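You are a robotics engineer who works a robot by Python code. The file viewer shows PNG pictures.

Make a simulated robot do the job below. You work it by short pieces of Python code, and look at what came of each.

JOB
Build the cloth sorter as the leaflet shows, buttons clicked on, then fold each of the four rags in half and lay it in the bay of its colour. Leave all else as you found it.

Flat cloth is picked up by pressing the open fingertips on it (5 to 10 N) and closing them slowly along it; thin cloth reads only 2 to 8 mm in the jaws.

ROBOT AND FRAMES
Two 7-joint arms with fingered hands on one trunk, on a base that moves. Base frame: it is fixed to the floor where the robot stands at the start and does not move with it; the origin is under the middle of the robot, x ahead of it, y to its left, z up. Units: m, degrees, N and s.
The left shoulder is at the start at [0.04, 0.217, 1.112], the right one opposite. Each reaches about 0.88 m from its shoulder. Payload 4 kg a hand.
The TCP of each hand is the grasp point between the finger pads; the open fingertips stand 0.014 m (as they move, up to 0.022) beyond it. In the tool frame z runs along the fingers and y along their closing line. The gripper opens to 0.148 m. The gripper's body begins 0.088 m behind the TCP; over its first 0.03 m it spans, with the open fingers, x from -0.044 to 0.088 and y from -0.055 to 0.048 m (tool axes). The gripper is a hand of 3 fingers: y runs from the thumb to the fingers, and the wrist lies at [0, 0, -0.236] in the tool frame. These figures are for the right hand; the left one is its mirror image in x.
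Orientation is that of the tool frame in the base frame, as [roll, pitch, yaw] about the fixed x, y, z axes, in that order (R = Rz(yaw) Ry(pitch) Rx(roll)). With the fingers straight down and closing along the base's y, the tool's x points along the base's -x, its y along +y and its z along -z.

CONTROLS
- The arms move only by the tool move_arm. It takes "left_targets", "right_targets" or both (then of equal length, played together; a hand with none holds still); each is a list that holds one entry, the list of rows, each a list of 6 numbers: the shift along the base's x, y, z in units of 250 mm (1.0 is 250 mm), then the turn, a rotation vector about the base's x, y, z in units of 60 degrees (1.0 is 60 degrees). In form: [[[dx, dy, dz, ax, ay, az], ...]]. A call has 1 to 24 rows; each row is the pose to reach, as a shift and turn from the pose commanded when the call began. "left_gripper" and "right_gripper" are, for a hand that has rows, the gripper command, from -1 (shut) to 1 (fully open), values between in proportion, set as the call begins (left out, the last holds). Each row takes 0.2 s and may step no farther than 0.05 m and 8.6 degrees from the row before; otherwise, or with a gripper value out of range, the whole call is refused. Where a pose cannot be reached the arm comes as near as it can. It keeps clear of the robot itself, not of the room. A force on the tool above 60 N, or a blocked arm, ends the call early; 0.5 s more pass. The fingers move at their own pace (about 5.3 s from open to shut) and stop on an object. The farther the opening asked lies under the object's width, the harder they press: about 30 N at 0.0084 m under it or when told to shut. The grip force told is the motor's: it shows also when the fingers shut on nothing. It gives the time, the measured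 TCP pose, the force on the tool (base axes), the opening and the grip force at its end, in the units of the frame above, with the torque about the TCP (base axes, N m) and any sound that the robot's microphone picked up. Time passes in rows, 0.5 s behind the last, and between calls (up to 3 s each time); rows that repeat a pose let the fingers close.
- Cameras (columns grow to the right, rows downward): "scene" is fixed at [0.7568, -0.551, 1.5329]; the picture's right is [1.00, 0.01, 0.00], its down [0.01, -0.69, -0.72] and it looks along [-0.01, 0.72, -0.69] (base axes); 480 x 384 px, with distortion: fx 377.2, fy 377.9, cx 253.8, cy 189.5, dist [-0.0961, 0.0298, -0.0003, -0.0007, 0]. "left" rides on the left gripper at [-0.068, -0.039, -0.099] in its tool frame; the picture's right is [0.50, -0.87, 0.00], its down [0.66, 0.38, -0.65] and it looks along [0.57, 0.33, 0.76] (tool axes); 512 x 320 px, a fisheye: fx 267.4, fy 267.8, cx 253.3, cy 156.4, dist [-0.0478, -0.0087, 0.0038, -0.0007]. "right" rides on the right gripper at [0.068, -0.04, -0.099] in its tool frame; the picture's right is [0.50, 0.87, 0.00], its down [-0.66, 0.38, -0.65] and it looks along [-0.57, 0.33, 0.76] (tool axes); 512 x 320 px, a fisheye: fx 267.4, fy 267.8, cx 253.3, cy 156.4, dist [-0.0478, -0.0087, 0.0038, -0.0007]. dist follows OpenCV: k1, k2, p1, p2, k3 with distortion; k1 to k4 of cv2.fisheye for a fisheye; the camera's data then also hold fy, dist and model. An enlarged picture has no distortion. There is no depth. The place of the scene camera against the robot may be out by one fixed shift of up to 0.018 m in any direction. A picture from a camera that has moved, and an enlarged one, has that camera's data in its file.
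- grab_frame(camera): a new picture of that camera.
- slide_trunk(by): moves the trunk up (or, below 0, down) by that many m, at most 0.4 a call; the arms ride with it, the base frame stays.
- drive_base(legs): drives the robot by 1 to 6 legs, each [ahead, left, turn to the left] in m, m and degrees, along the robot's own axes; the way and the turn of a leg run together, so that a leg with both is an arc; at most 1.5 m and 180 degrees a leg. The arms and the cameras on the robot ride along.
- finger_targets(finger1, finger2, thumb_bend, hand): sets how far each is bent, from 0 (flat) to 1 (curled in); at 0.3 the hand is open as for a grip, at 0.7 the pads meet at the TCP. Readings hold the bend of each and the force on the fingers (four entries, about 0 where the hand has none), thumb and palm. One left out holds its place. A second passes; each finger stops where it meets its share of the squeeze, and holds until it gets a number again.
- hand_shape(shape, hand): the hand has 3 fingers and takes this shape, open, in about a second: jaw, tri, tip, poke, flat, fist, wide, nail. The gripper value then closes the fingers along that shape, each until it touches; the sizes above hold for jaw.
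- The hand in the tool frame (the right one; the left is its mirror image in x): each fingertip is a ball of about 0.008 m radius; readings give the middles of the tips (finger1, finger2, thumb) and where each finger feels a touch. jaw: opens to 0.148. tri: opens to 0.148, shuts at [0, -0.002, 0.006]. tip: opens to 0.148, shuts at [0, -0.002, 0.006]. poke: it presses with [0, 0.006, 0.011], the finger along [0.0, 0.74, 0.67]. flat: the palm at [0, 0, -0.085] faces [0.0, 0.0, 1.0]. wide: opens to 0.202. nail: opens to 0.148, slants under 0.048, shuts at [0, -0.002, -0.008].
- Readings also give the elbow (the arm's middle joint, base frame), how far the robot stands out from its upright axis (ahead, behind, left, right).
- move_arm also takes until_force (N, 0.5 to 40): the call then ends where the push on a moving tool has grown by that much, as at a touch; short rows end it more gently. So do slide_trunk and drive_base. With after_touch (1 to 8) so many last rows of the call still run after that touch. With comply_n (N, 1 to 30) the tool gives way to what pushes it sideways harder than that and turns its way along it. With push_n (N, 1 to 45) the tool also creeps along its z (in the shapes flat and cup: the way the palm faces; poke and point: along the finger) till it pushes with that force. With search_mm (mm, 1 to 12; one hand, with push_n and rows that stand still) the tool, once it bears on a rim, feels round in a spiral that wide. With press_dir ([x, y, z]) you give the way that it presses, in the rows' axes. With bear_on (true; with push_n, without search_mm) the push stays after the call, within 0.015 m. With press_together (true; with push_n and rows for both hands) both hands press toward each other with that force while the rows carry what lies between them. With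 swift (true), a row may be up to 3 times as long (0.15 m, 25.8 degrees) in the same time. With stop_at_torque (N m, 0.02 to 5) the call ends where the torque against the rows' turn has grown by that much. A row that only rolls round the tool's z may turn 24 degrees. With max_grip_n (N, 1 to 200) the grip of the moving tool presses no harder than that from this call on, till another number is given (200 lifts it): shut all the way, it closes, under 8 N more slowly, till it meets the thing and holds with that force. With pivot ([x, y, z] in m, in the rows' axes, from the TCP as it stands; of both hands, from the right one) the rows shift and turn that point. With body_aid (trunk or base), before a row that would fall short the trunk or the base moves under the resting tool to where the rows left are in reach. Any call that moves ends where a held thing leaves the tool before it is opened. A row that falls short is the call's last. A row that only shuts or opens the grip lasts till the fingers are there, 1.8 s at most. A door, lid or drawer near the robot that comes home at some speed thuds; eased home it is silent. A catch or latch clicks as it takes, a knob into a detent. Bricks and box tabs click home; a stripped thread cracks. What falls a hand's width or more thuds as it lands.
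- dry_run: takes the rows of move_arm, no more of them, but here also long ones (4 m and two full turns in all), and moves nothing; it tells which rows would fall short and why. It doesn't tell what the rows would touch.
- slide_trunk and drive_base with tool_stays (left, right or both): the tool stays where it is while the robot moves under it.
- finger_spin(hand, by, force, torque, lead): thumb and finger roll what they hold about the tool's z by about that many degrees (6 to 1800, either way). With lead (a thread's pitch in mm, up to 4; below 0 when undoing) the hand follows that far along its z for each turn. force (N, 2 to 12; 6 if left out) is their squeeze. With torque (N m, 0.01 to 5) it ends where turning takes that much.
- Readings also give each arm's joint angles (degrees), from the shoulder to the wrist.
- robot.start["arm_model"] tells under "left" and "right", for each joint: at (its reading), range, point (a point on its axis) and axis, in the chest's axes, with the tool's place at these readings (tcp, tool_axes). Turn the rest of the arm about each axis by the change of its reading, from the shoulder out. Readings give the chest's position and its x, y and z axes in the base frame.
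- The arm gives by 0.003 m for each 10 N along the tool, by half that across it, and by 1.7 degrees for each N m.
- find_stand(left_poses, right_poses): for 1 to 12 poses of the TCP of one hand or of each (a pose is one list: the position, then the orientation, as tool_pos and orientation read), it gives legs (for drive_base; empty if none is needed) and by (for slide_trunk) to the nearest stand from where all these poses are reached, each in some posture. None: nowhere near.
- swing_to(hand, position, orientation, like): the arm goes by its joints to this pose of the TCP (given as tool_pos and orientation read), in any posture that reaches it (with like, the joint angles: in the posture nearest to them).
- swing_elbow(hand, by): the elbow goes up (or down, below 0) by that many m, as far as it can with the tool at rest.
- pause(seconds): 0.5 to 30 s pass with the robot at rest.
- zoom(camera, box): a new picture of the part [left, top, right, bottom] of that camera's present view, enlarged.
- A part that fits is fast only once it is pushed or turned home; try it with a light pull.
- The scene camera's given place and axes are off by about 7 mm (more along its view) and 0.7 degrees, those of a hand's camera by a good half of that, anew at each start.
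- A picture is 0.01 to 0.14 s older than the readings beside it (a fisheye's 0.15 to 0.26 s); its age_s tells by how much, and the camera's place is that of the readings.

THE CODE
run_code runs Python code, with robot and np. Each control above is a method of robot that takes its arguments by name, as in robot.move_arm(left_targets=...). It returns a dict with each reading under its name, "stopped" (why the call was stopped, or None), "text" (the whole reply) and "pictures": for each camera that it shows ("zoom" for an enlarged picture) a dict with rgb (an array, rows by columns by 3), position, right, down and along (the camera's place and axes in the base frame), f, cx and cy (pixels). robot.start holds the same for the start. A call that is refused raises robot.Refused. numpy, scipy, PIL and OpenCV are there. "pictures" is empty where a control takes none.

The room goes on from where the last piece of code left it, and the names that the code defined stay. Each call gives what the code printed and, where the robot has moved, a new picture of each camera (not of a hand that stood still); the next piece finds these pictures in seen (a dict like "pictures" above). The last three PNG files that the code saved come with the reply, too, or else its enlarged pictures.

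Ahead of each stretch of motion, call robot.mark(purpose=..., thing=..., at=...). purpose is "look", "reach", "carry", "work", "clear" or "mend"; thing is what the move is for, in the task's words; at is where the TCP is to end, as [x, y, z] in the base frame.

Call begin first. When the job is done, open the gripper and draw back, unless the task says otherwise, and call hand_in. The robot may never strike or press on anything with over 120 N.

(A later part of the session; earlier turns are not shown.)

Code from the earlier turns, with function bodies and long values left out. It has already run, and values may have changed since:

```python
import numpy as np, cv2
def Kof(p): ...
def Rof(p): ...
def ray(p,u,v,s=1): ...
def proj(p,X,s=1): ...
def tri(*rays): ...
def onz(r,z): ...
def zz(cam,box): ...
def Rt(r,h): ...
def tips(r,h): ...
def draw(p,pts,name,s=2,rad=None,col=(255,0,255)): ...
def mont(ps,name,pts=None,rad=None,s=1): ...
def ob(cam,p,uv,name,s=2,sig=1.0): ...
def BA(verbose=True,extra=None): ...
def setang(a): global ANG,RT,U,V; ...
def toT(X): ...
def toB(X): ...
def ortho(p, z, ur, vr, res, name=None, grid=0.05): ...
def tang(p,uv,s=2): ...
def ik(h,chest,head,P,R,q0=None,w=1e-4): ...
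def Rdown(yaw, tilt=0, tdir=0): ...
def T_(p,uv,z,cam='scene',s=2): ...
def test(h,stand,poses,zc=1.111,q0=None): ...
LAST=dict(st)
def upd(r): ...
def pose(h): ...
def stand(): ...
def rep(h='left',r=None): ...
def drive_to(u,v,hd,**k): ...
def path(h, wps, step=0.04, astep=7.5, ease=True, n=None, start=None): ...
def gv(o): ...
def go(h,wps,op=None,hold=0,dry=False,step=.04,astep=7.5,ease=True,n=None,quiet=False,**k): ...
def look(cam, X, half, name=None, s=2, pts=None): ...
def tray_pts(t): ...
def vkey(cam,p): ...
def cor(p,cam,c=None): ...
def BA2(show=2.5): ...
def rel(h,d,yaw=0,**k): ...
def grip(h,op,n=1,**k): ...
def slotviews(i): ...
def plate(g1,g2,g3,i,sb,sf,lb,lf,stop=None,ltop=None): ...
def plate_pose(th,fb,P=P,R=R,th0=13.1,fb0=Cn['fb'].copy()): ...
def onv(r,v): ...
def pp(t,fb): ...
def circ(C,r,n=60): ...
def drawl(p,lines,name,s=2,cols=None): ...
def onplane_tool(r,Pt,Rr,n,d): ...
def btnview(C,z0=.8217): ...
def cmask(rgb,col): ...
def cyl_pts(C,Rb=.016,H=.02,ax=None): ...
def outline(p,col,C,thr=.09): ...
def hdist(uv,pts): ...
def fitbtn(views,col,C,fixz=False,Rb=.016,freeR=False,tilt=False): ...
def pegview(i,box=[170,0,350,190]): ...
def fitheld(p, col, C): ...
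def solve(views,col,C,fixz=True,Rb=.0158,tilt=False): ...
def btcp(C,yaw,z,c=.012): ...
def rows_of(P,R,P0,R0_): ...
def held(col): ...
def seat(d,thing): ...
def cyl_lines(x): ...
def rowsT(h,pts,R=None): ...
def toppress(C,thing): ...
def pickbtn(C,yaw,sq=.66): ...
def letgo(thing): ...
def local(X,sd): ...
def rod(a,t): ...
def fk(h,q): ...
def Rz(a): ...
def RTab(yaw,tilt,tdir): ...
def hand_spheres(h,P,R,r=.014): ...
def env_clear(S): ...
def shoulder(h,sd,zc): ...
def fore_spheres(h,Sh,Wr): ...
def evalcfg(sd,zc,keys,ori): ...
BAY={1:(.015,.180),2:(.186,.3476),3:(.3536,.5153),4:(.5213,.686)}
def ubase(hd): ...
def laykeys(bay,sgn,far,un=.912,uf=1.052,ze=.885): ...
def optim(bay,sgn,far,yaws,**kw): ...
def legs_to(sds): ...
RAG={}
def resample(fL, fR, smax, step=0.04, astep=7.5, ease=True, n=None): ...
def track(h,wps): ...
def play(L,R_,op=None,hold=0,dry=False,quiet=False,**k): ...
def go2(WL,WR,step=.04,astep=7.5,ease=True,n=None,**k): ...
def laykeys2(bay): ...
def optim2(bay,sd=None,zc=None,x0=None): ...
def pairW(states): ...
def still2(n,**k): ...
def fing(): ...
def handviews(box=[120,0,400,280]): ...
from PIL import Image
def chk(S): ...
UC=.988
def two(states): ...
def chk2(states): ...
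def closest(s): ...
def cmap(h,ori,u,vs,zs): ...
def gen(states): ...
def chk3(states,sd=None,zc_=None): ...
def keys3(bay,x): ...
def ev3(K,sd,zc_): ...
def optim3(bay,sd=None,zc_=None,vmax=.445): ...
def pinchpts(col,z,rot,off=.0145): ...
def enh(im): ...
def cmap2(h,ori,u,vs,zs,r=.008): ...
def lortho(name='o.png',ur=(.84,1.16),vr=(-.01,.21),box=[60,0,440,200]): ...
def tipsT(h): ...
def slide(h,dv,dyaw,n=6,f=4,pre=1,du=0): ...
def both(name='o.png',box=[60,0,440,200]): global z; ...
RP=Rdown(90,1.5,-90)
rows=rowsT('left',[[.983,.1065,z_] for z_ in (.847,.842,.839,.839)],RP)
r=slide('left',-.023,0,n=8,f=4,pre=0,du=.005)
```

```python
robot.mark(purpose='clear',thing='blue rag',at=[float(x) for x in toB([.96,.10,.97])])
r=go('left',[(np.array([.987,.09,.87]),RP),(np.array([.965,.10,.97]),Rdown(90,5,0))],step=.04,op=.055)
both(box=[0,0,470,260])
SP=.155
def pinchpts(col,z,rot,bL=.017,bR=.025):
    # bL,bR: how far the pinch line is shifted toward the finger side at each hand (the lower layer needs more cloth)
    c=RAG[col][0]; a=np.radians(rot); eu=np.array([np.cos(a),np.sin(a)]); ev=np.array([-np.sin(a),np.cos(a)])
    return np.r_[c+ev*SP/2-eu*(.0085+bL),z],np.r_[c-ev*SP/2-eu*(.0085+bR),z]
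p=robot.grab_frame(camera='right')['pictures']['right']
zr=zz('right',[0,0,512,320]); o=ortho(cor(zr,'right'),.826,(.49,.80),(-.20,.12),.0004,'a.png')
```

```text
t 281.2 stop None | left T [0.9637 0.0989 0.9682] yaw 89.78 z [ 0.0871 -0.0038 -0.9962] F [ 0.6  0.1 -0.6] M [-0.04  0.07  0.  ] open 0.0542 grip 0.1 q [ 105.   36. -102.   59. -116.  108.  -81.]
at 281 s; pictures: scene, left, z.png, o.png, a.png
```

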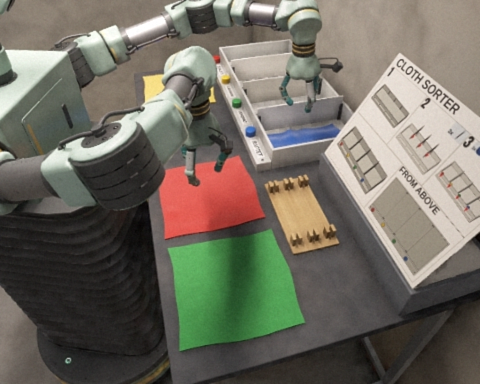

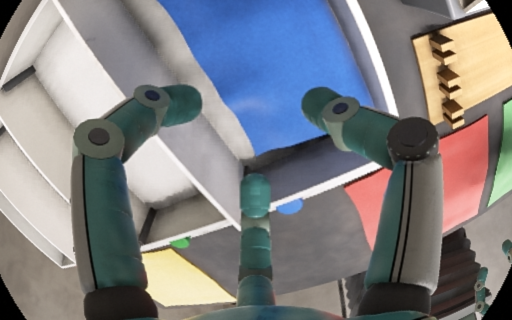

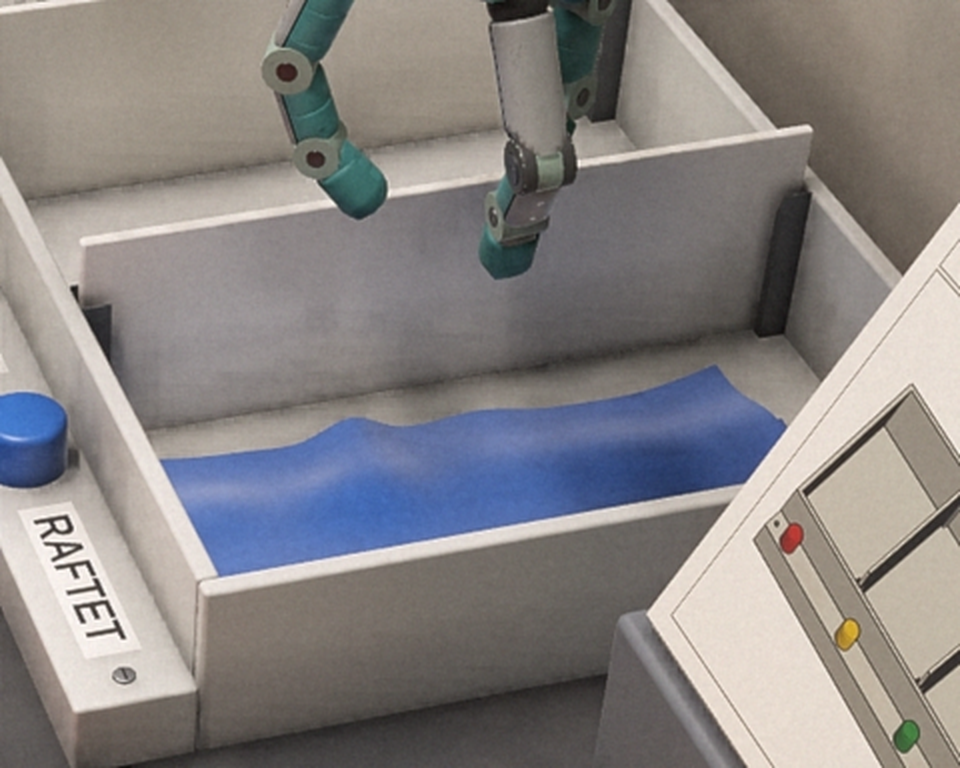

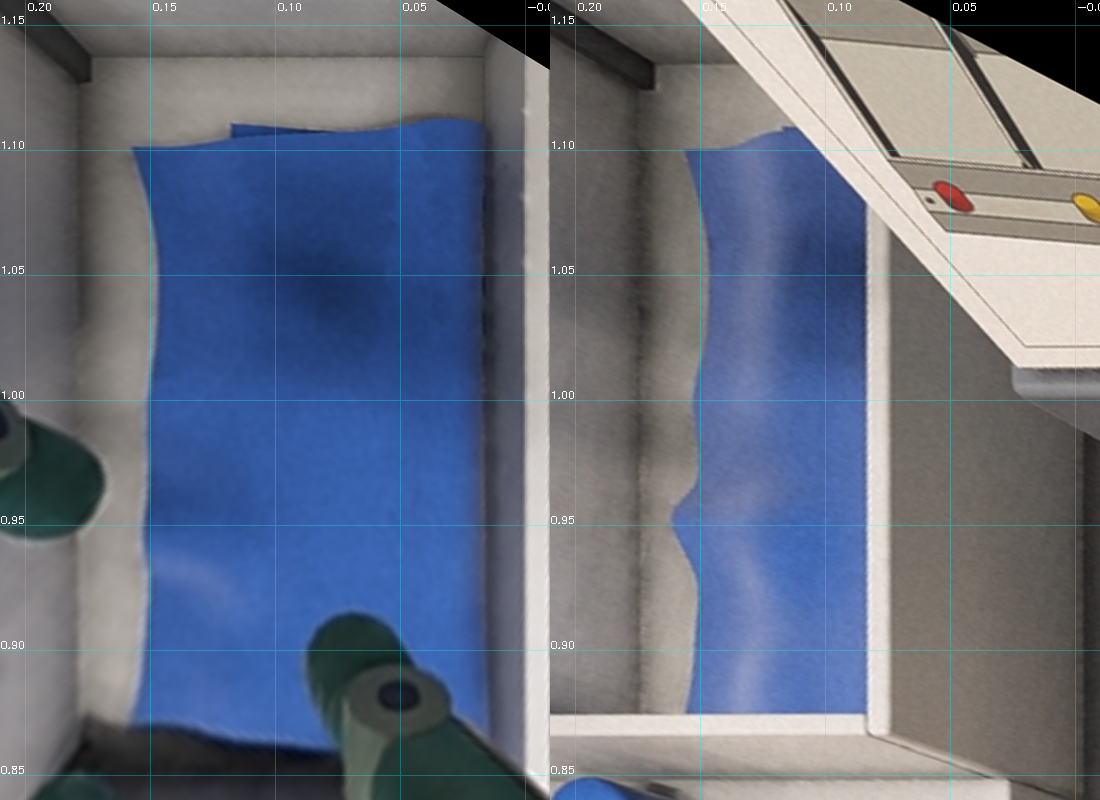

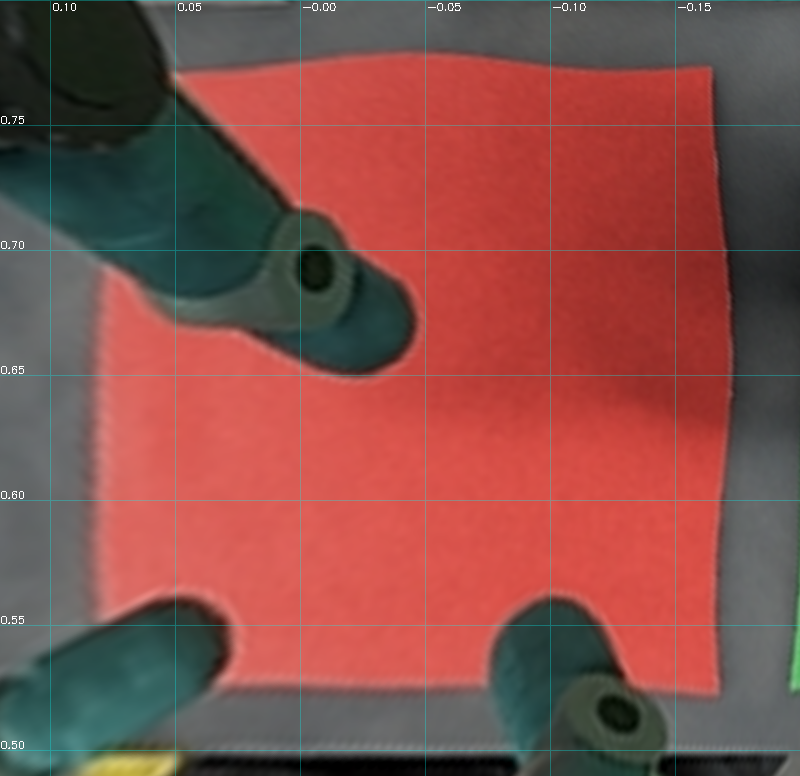

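```python
RAG['R']=(np.array([.648,-.042]),RAG['R'][1])
def keys3(bay,x):
    a,b=BAY[bay]; top=.89 if bay==4 else .913; b=b+.003
    oL0=(90+x[0],x[1],x[2]); oR0=(90+x[3],x[4],x[5]); oL1=(90+x[6],x[7],x[8]); oR1=(90+x[9],x[10],x[11])
    mix=lambda p,q,t:tuple(np.array(p)*(1-t)+np.array(q)*t)
    K=[]
    for v,zL,zR,t in ((b+.045,top+.14,top+.14,0),(b+.043,top+.085,top+.085,0),(b+.005,top+.065,top+.065,.1),(b-.04,top+.03,top+.027,.45),(a+.095,.905,.907,.8),(a+.072,.885,.893,1)):
        K.append((v,zL,mix(oL0,oL1,t),v,zR,mix(oR0,oR1,t),UC))
    return K
SP=.148; O4=optim3(4); O3=optim3(3); O2=optim3(2); SP=.155
PL,PR=pinchpts('R',.852,0.2,.017,.021); print(PL,PR)
WL=[(np.array([.83,.095,.99]),Rdown(125)),(np.r_[PL[:2]+[.04,.015],.94],Rdown(172)),(np.r_[PL[:2],.875],Rdown(180.2)),(PL,Rdown(180.2))]
WR=[(np.array([.63,-.12,.965]),Rdown(180.2)),(np.r_[PR[:2],.92],Rdown(180.2)),(np.r_[PR[:2],.875],Rdown(180.2)),(PR,Rdown(180.2))]
go2(WL,WR,dry=True)
print(legs_to([tuple(O4[0])]))
```

```text
bay 4 cost 3.8 stand [ 0.271  0.445 -0.065] zc 1.116 [ -1.  38. -14.   1.  45.  31.  -7.  38. -30.   4.  25.  14.]
[[0.628 0.628 0.026 0.126 0.125]
 [0.621 0.622 0.026 0.076 0.072]
 [0.617 0.604 0.026 0.043 0.047]
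 [0.618 0.601 0.025 0.018 0.024]
 [0.624 0.608 0.023 0.026 0.022]
 [0.628 0.611 0.022 0.03  0.012]]
bay 3 cost 2.7 stand [  0.242   0.444 -18.109] zc 1.135 [ -1.  27. -21.   0.  42.  21.  -8.  31. -25.   1.  26.  12.]
[[0.628 0.628 0.043 0.128 0.127]
 [0.619 0.621 0.043 0.077 0.073]
 [0.62  0.61  0.041 0.045 0.047]
 [0.621 0.612 0.036 0.022 0.023]
 [0.624 0.622 0.029 0.019 0.022]
 [0.628 0.628 0.025 0.025 0.012]]
bay 2 cost 2.7 stand [  0.241   0.298 -19.227] zc 1.129 [ -1.  28. -25.   0.  41.  16.  -6.  32. -26.   1.  25.  12.]
[[0.628 0.628 0.043 0.128 0.127]
 [0.619 0.621 0.043 0.077 0.074]
 [0.62  0.609 0.042 0.045 0.046]
 [0.621 0.611 0.036 0.021 0.023]
 [0.623 0.622 0.029 0.02  0.022]
 [0.628 0.628 0.024 0.026 0.012]]
[0.6222 0.0354 0.852 ] [ 0.6188 -0.1196  0.852 ]
16 rows: ['every row is in reach']
min clearance table, jack, pallet [-0.007  0.025  0.314]
[[-0.056972837109919724, 0.4254984532469591, 22.135257928108388]]
at 281 s; pictures: scene
```

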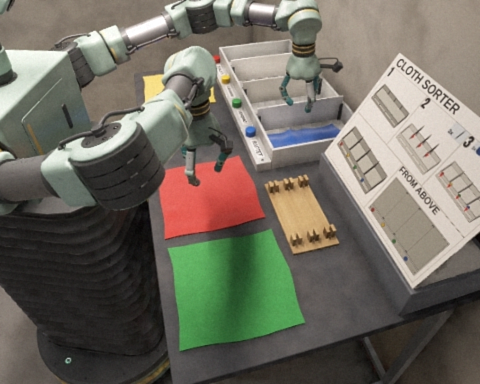

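```python
robot.mark(purpose='reach',thing='red rag',at=[float(x) for x in toB(PL)])
r=go2(WL,WR,op=.055,hold=1)
a_=zz('left',[0,0,512,320]); b_=zz('right',[0,0,512,320])
def ragview(col,name='o.png'):
    c=RAG[col][0]; ur=(c[0]-.16,c[0]+.16); vr=(c[1]-.16,c[1]+.16)
    ims=[]
    for cam,pic in (('left',a_),('right',b_)):
        ims.append(ortho(cor(pic,cam),.826,ur,vr,.0005))
    Image.fromarray(np.hstack(ims)).save(name)
ragview('R'); print(tipsT('left').round(3),tipsT('right').round(3))
z=look('scene',[.64,-.04,.84],70,'z.png')
```

```text
t 285.6 stop None | left T [0.6224 0.0356 0.8517] yaw -179.70 z [ 0.0017  0.0018 -1.    ] F [0.7 0.1 0.1] M [-0.03  0.11  0.02] open 0.0551 grip 0.1 q [  79.   41.  -82.  136. -136.  119.   76.]
t 285.6 stop None | right T [ 0.6187 -0.1204  0.8522] yaw -179.90 z [-0. -0. -1.] F [0.4 0.2 0.6] M [-0.02  0.03 -0.01] open 0.0545 grip 0.0 q [  97.   12. -102.  111. -115.   93.   48.]
[[0.606 0.065 0.846]
 [0.605 0.005 0.846]
 [0.659 0.036 0.846]] [[ 0.601 -0.151  0.846]
 [ 0.601 -0.09   0.846]
 [ 0.653 -0.12   0.846]]
at 286 s; pictures: scene, right, left, o.png, z.png
```

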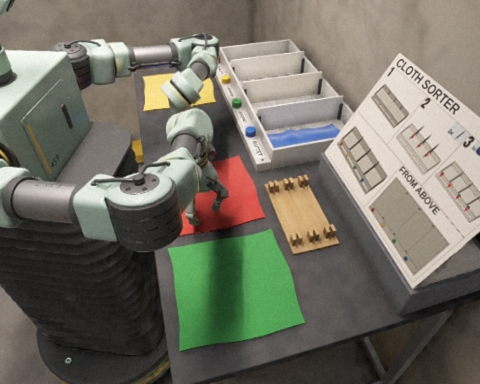

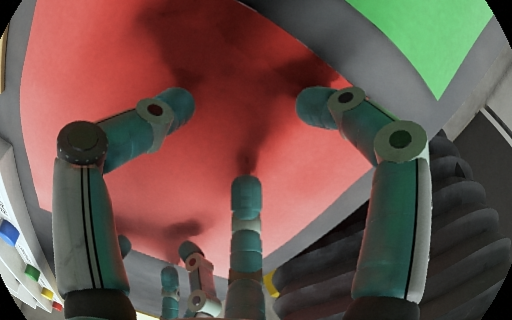

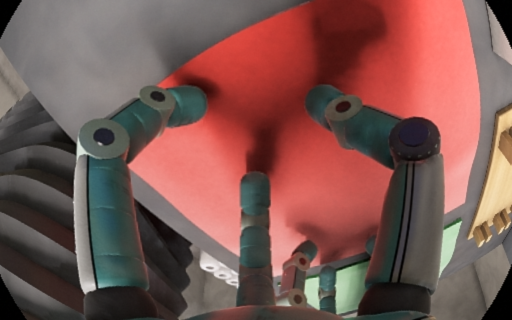

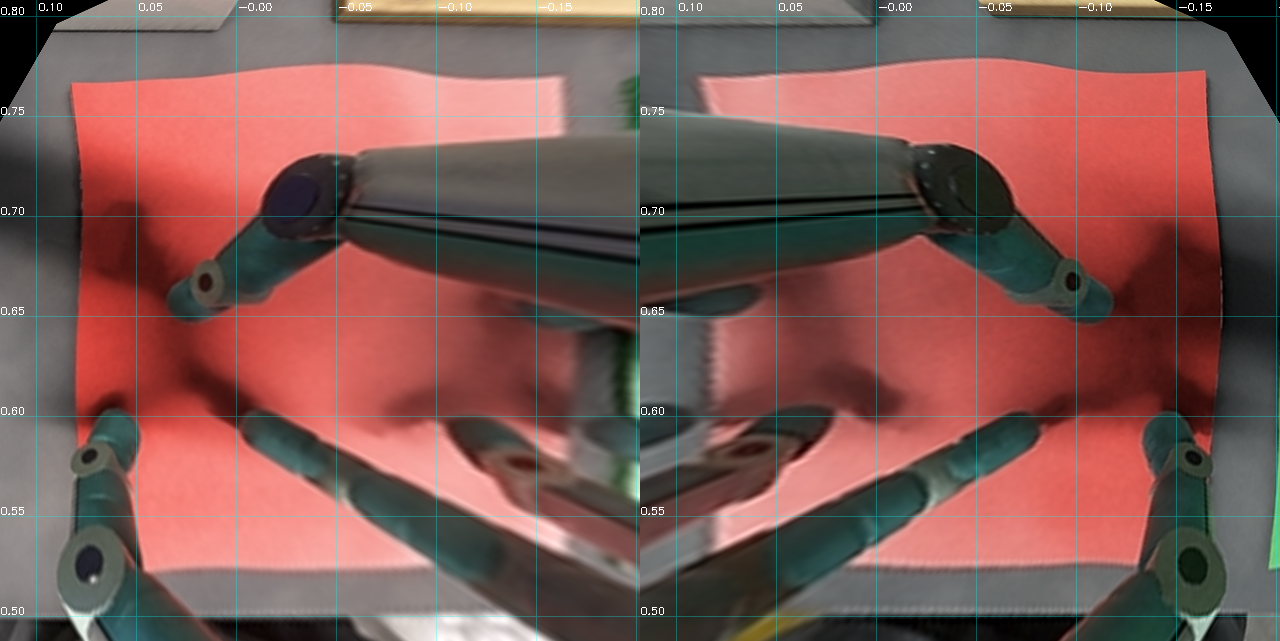

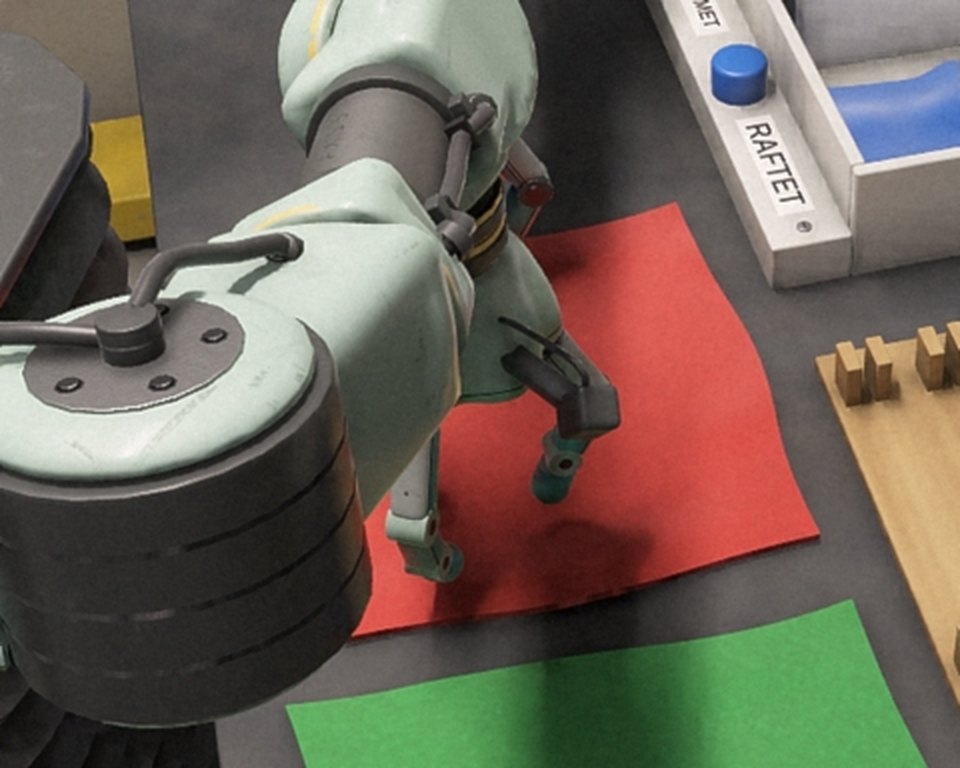

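```python
def pinch2(PL,PR):
    zs=(.849,.846,.843,.843,.843,.843)
    r=upd(robot.move_arm(left_targets=[rowsT('left',[np.r_[PL[:2],z_] for z_ in zs])],right_targets=[rowsT('right',[np.r_[PR[:2],z_] for z_ in zs])],push_n=7)); rep('left',r); rep('right',r)
    return still2(12,push_n=7,left_gripper=-1,right_gripper=-1,max_grip_n=25)
def lift2(zt=.99,sp=.149):
    (A,RA),(B,RB)=pose('left'),pose('right'); A,B=toT(A),toT(B); c=(A+B)/2; e=(A-B)/np.linalg.norm(A-B)
    WL=[(np.r_[(c+e*s/2)[:2],z_],RA) for s,z_ in ((sp+.002,.87),(sp,zt))]; WR=[(np.r_[(c-e*s/2)[:2],z_],RB) for s,z_ in ((sp+.002,.87),(sp,zt))]
    return go2(WL,WR,step=.03)
PL=np.array([.6205,.0335,0]); PR=np.array([.619,-.1215,0])
r=pinch2(PL,PR)
if min(LAST['left_opening'],LAST['right_opening'])>.009:
    robot.mark(purpose='work',thing='red rag: lift it by its fold line',at=[float(x) for x in toB(np.r_[PL[:2],.99])])
    r=lift2(.99)
a_,b_=handviews([0,0,512,320]); z=look('scene',[.63,-.04,.92],70,'z.png')
```

```text
t 287.5 stop None | left T [0.6214 0.0328 0.8379] yaw -179.70 z [ 0.0018 -0.0017 -1.    ] F [ 0.8 -0.2  7.2] M [-0.08  0.14  0.04] open 0.0551 grip 0.0 q [  78.   41.  -83.  136. -138.  118.   77.]
t 287.5 stop None | right T [ 0.619  -0.121   0.8374] yaw -179.90 z [ 0.0017  0.     -1.    ] F [-0.7  0.4  7.8] M [-0.05  0.05  0.01] open 0.0554 grip 0.1 q [  95.   12. -103.  110. -117.   92.   48.]
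t 290.2 stop stopped in row 1 (left hand): the held thing left the tool; the commanded pose is now the measured one | left T [0.6212 0.0331 0.8368] yaw -179.80 z [ 0.0035  0.     -1.    ] F [0.4 0.7 9.1] M [-0.01  0.16  0.  ] open 0.0004 grip 0.0 q [  77.   41.  -83.  136. -138.  118.   77.]
   > stopped in row 1 (left hand): the held thing left the tool; the commanded pose is now the measured one
t 290.2 stop stopped in row 1 (left hand): the held thing left the tool; the commanded pose is now the measured one | right T [ 0.6188 -0.1206  0.8366] yaw -179.90 z [ 0.0017  0.     -1.    ] F [1.4 0.5 3.4] M [ 0.03  0.07 -0.01] open 0.0209 grip 25.0 q [  95.   12. -103.  110. -117.   91.   49.]
   > stopped in row 1 (left hand): the held thing left the tool; the commanded pose is now the measured one
at 290 s; pictures: scene, right, left, hv.png, z.png
```

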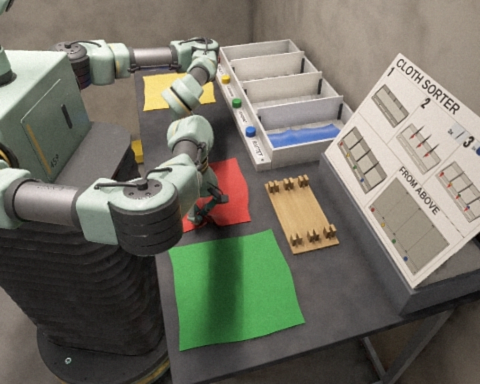

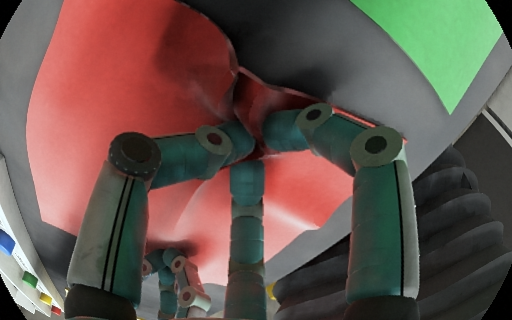

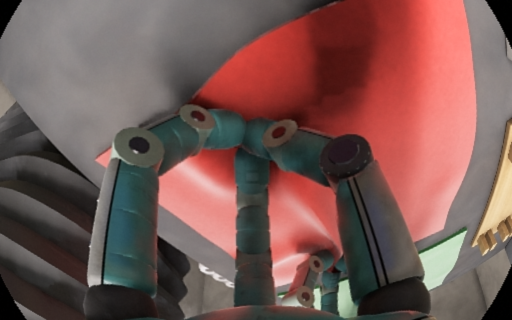

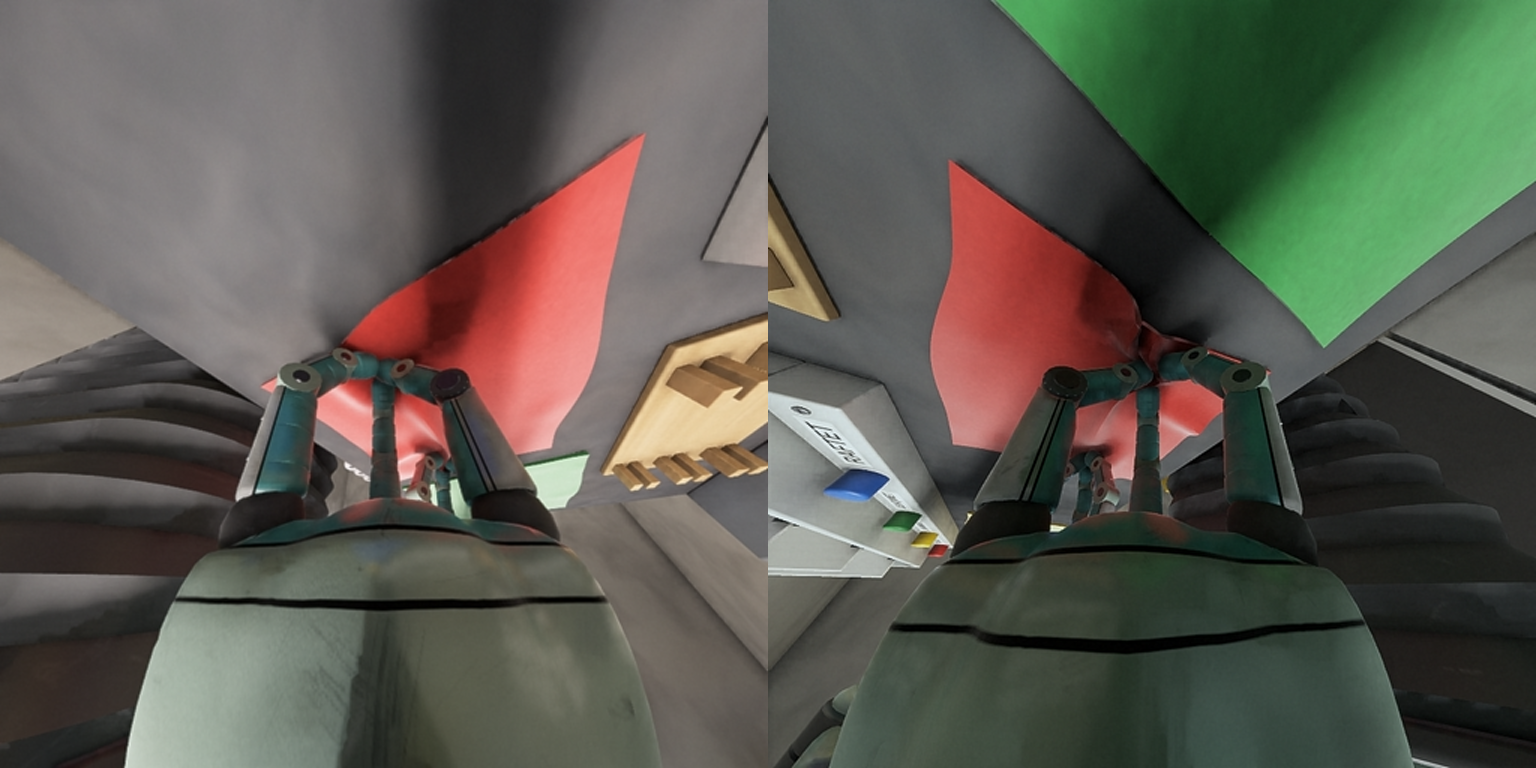

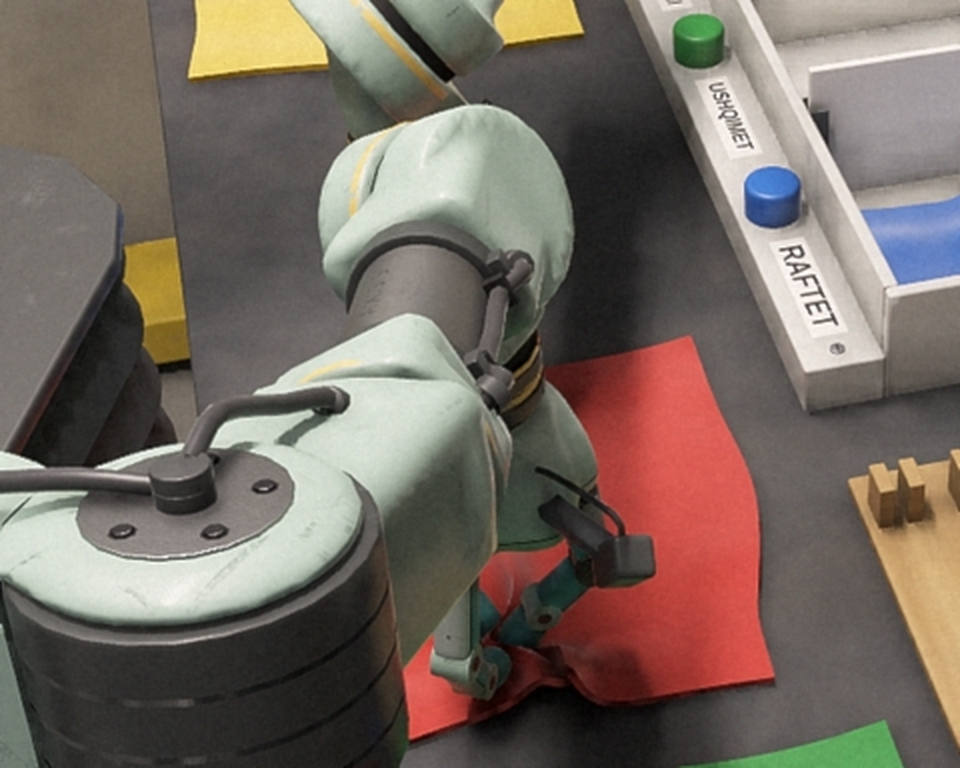

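```python
robot.mark(purpose='mend',thing='red rag: pinch again with the left hand',at=[float(x) for x in toB([.62,.03,.84])])
r=go('left',[(np.array([.621,.033,.858]),Rdown(180.2))],step=.007,hold=1,ease=False)
r=upd(robot.move_arm(left_targets=[[[0]*6]*2],left_gripper=gv(.062))); rep('left',r)
a_=zz('left',[0,0,512,320]); b_=zz('right',[0,0,512,320]); ragview('R')
zl=zz('left',[60,0,470,320]); draw(cor(zl,'left'),[],'a.png',s=2)
```

```text
t 291.9 stop None | left T [0.6211 0.0336 0.8547] yaw -179.80 z [ 0.0017  0.0018 -1.    ] F [ 0.5  0.4 -0.9] M [-0.06  0.09  0.  ] open 0.0 grip 2.7 q [  80.   40.  -82.  136. -135.  120.   77.]
t 293.2 stop None | left T [0.621  0.0335 0.8551] yaw -179.80 z [ 0.0017  0.0018 -1.    ] F [ 0.3  0.2 -0.9] M [-0.04  0.03 -0.01] open 0.0632 grip 0.1 q [  80.   40.  -82.  136. -135.  120.   77.]
at 293 s; pictures: scene, right, left, o.png, a.png
```

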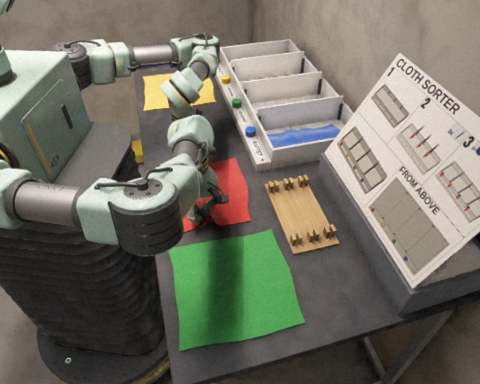

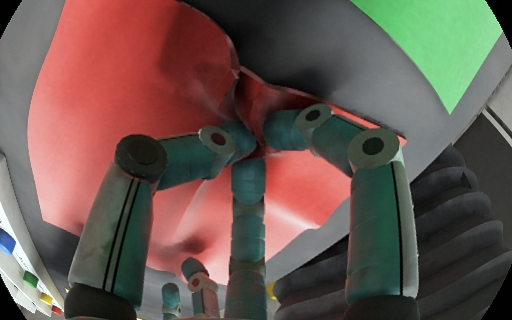

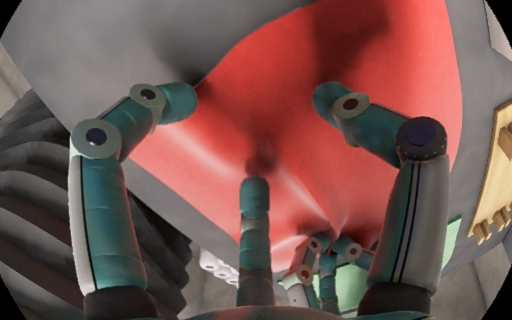

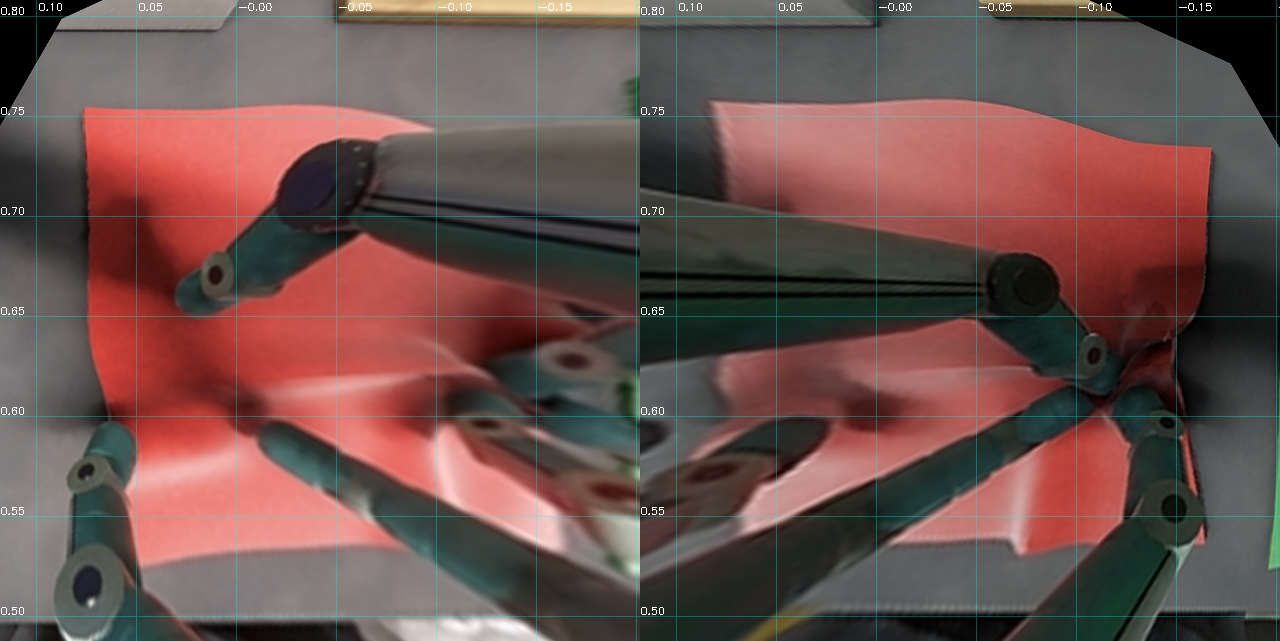

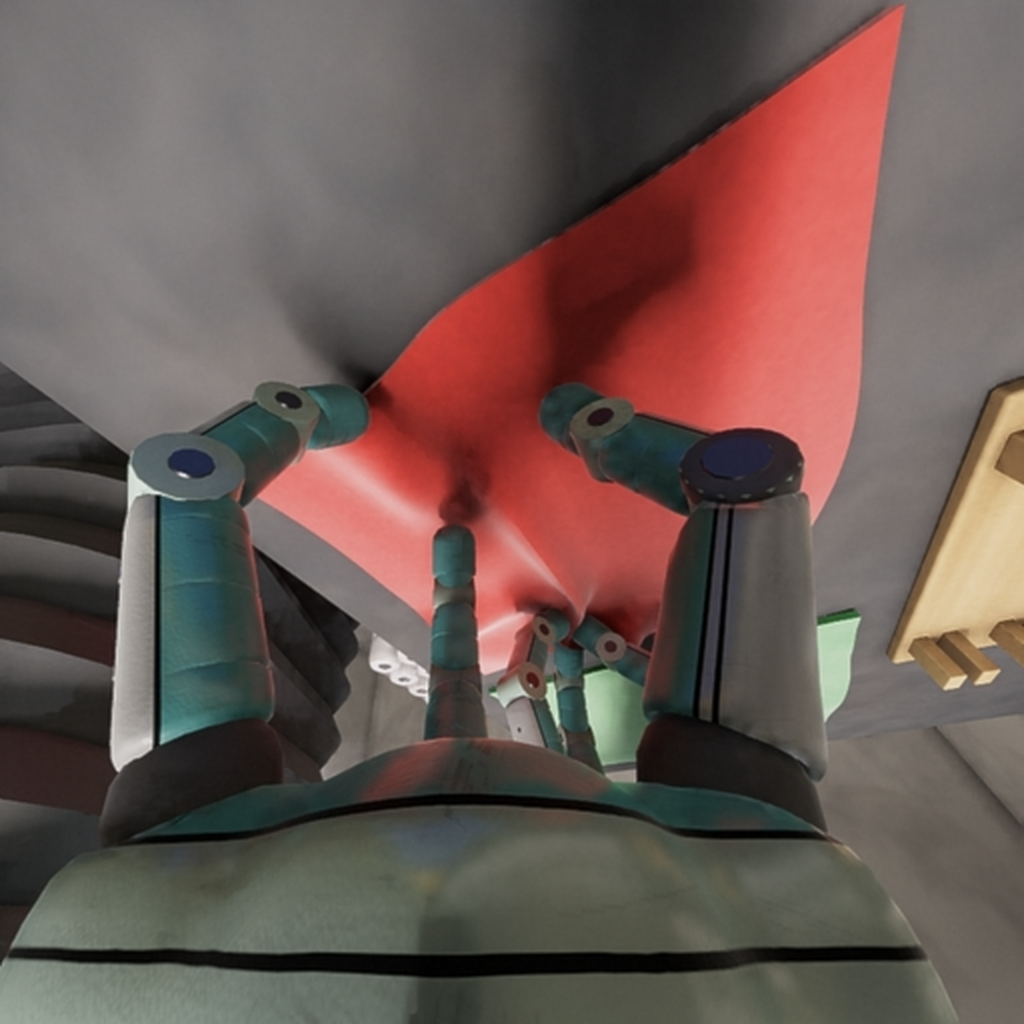

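```python
zs=(.850,.846,.843,.843,.843,.843); pts=[[.614,.029,.856],[.607,.0255,.854]]+[[.607,.0255,z_] for z_ in zs]
r=upd(robot.move_arm(left_targets=[rowsT('left',pts[:2])],left_gripper=gv(.06)))
r=upd(robot.move_arm(left_targets=[rowsT('left',pts[2:])],push_n=7)); rep('left',r); print(tipsT('left').round(3))
rows=[list(toB([0,-.004*min(1,(i+1)/8),0])/.25)+[0,0,0] for i in range(12)]
r=upd(robot.move_arm(left_targets=[rows],push_n=7,left_gripper=-1,max_grip_n=15)); rep('left',r); rep('right',r)
a_,b_=handviews([60,0,470,320])
```

```text
t 295.7 stop None | left T [0.607  0.0256 0.8376] yaw -179.70 z [-0.      0.0017 -1.    ] F [0.3 1.4 8.7] M [0.05 0.17 0.05] open 0.0599 grip 0.1 q [  77.   38.  -83.  137. -138.  119.   80.]
[[ 0.588  0.058  0.832]
 [ 0.588 -0.006  0.832]
 [ 0.645  0.025  0.832]]
t 299.9 stop None | left T [0.6078 0.0229 0.8356] yaw -179.70 z [ 0.0035  0.0035 -1.    ] F [3.8 4.  7.2] M [0.08 0.05 0.  ] open 0.0167 grip 14.8 q [  77.   37.  -84.  137. -139.  119.   80.]
t 299.9 stop None | right T [ 0.6195 -0.1205  0.8375] yaw -179.90 z [ 0.0017  0.     -1.    ] F [1.4 0.8 4.4] M [-0.02  0.02  0.02] open 0.016 grip 24.8 q [  95.   12. -103.  110. -117.   92.   49.]
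at 300 s; pictures: scene, left, hv.png
```

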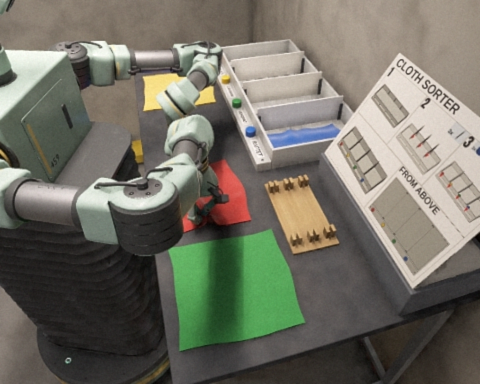

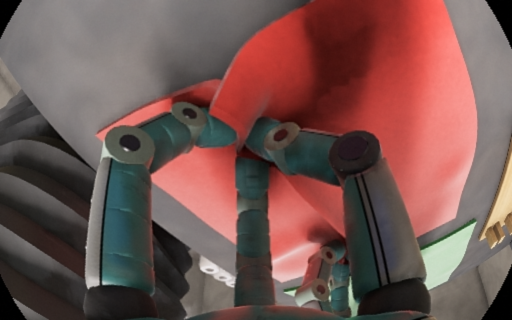

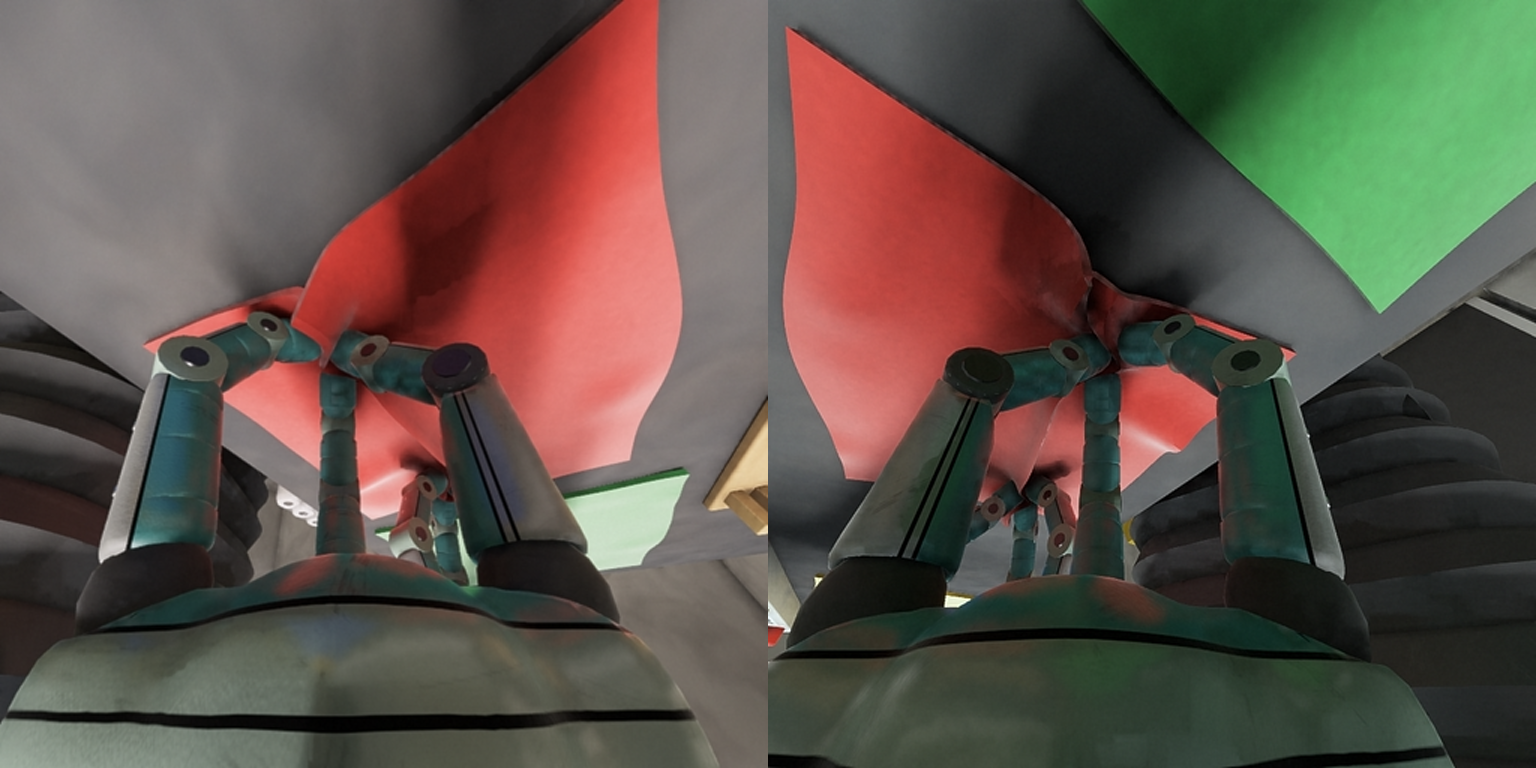

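```python
robot.mark(purpose='work',thing='red rag: lift it by its fold line',at=[float(x) for x in toB([.62,.023,1.0])])
WL=[(np.array([.611,.0225,.87]),Rdown(180.2)),(np.array([.625,.0225,1.0]),Rdown(180.2))]; WR=[(np.array([.62,-.1205,.87]),Rdown(180.2)),(np.array([.625,-.1205,1.0]),Rdown(180.2))]
r=go2(WL,WR,step=.03,hold=1)
a_,b_=handviews([0,0,512,320]); z=look('scene',[.63,-.04,.92],70,'z.png')
```

```text
t 302.7 stop None | left T [0.6243 0.0211 0.9978] yaw -179.80 z [-0.007  -0.0035 -1.    ] F [ 0.6 -0.1 -0.9] M [-0.05  0.09  0.  ] open 0.0128 grip 15.0 q [  97.   37.  -71.  129. -118.  130.   71.]
t 302.7 stop None | right T [ 0.6242 -0.1218  0.9985] yaw -180.00 z [-0.  0. -1.] F [ 0.4  1.  -0.5] M [-0.12  0.06 -0.02] open 0.016 grip 25.0 q [ 112.   13.  -94.  105. -101.  104.   37.]
at 304 s; pictures: scene, right, left, hv.png, z.png
```

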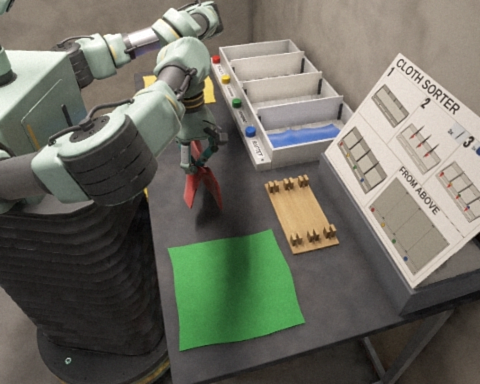

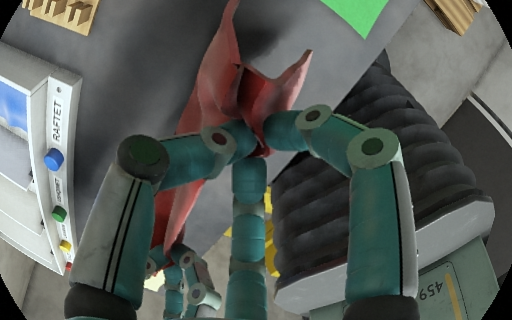

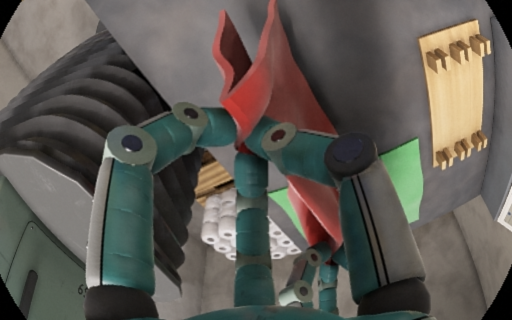

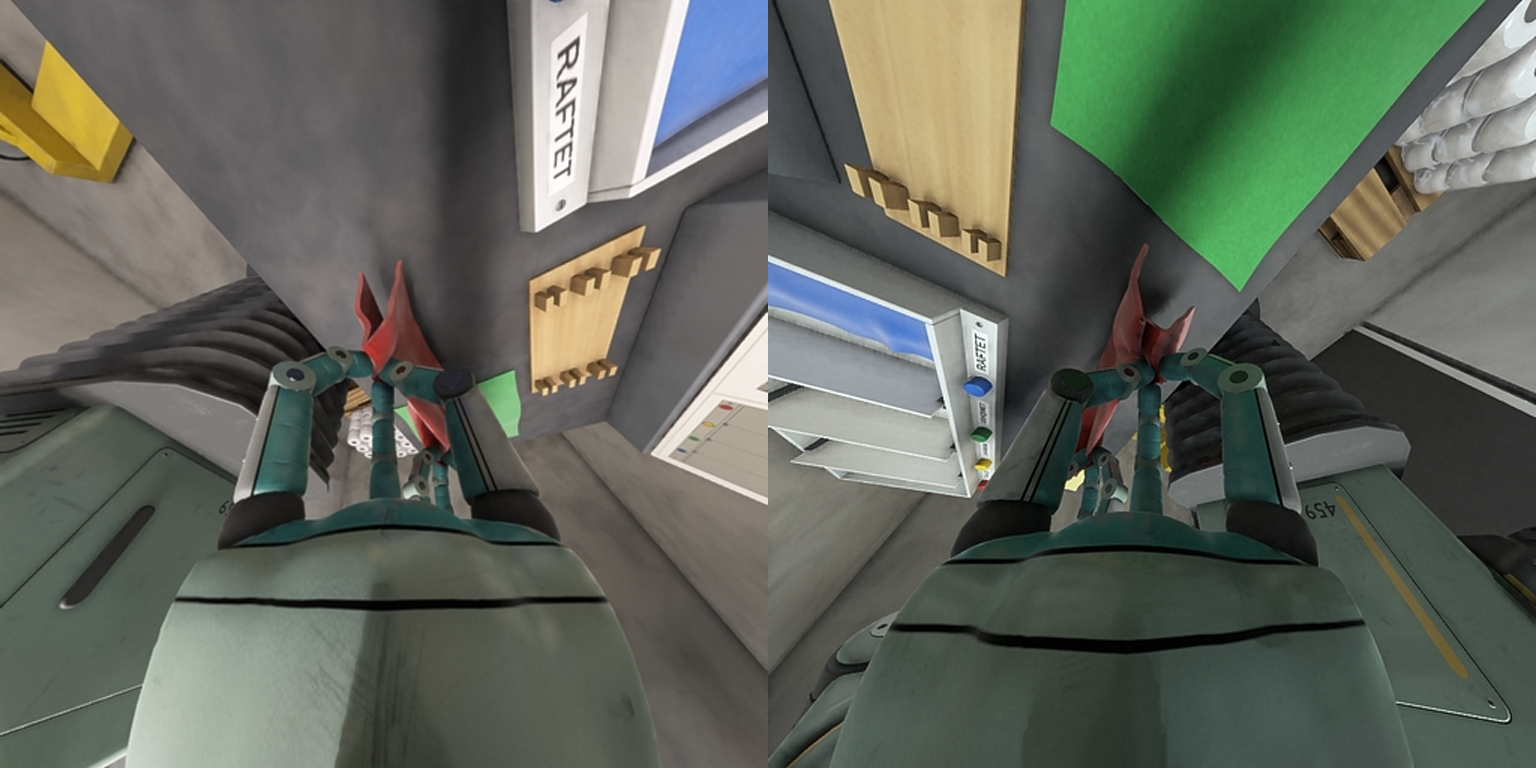

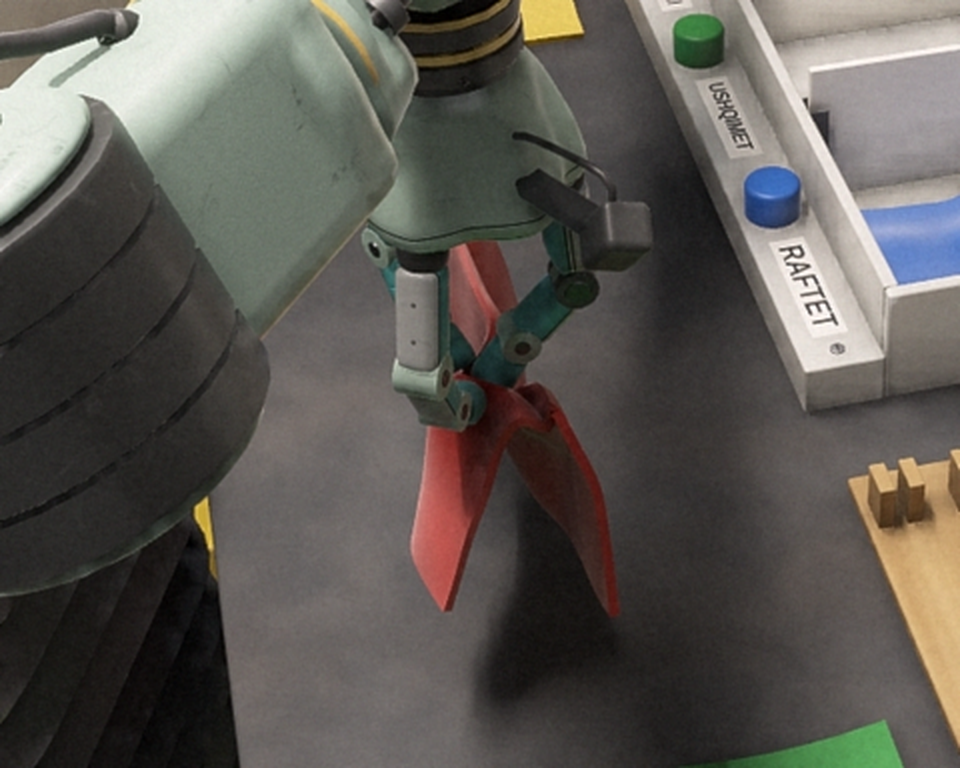

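```python
zc=cor(z,'scene'); bc=cor(b_,'right'); ac=cor(a_,'left'); TR=toT(pose('right')[0]); TL=toT(pose('left')[0])
for nm,s_,h_ in (('finger',(447,610),(1193-768,307)),('thumb',(617,616),(1146-768,243))):
    X,e=tri(ray(zc,*s_,s=2),ray(bc,*h_,s=1.5)); print(nm,(toT(X)-TR).round(4),e)
for nm,h_ in (('finger',(362,272)),('thumb',(401,260))):
    print(nm,[(onv(ray(ac,*h_,s=1.5),TL[1]+dv)-TL).round(3) for dv in (.045,.05,.055)])
SP=.144
legs=legs_to([(.228,.20,-12),(.268,.443,-.5)]); print(legs)
```

```text
finger [-0.0313 -0.0378 -0.094 ] [0.001, 0.001]
thumb [ 0.0367 -0.0592 -0.0948] [0.0004, 0.0004]
finger [array([-0.01 ,  0.045, -0.168]), array([ 0.  ,  0.05, -0.11]), array([ 0.011,  0.055, -0.051])]
thumb [array([ 0.039,  0.045, -0.068]), array([ 0.038,  0.05 , -0.032]), array([0.038, 0.055, 0.005])]
min clearance table, jack, pallet [0.013 0.027 0.314]
[[-0.06929945599231144, 0.16812583503016826, 10.200000000000001], [0.013329966943079538, 0.2463236282034112, 11.5]]
at 304 s; pictures: none, as the robot has not moved
```

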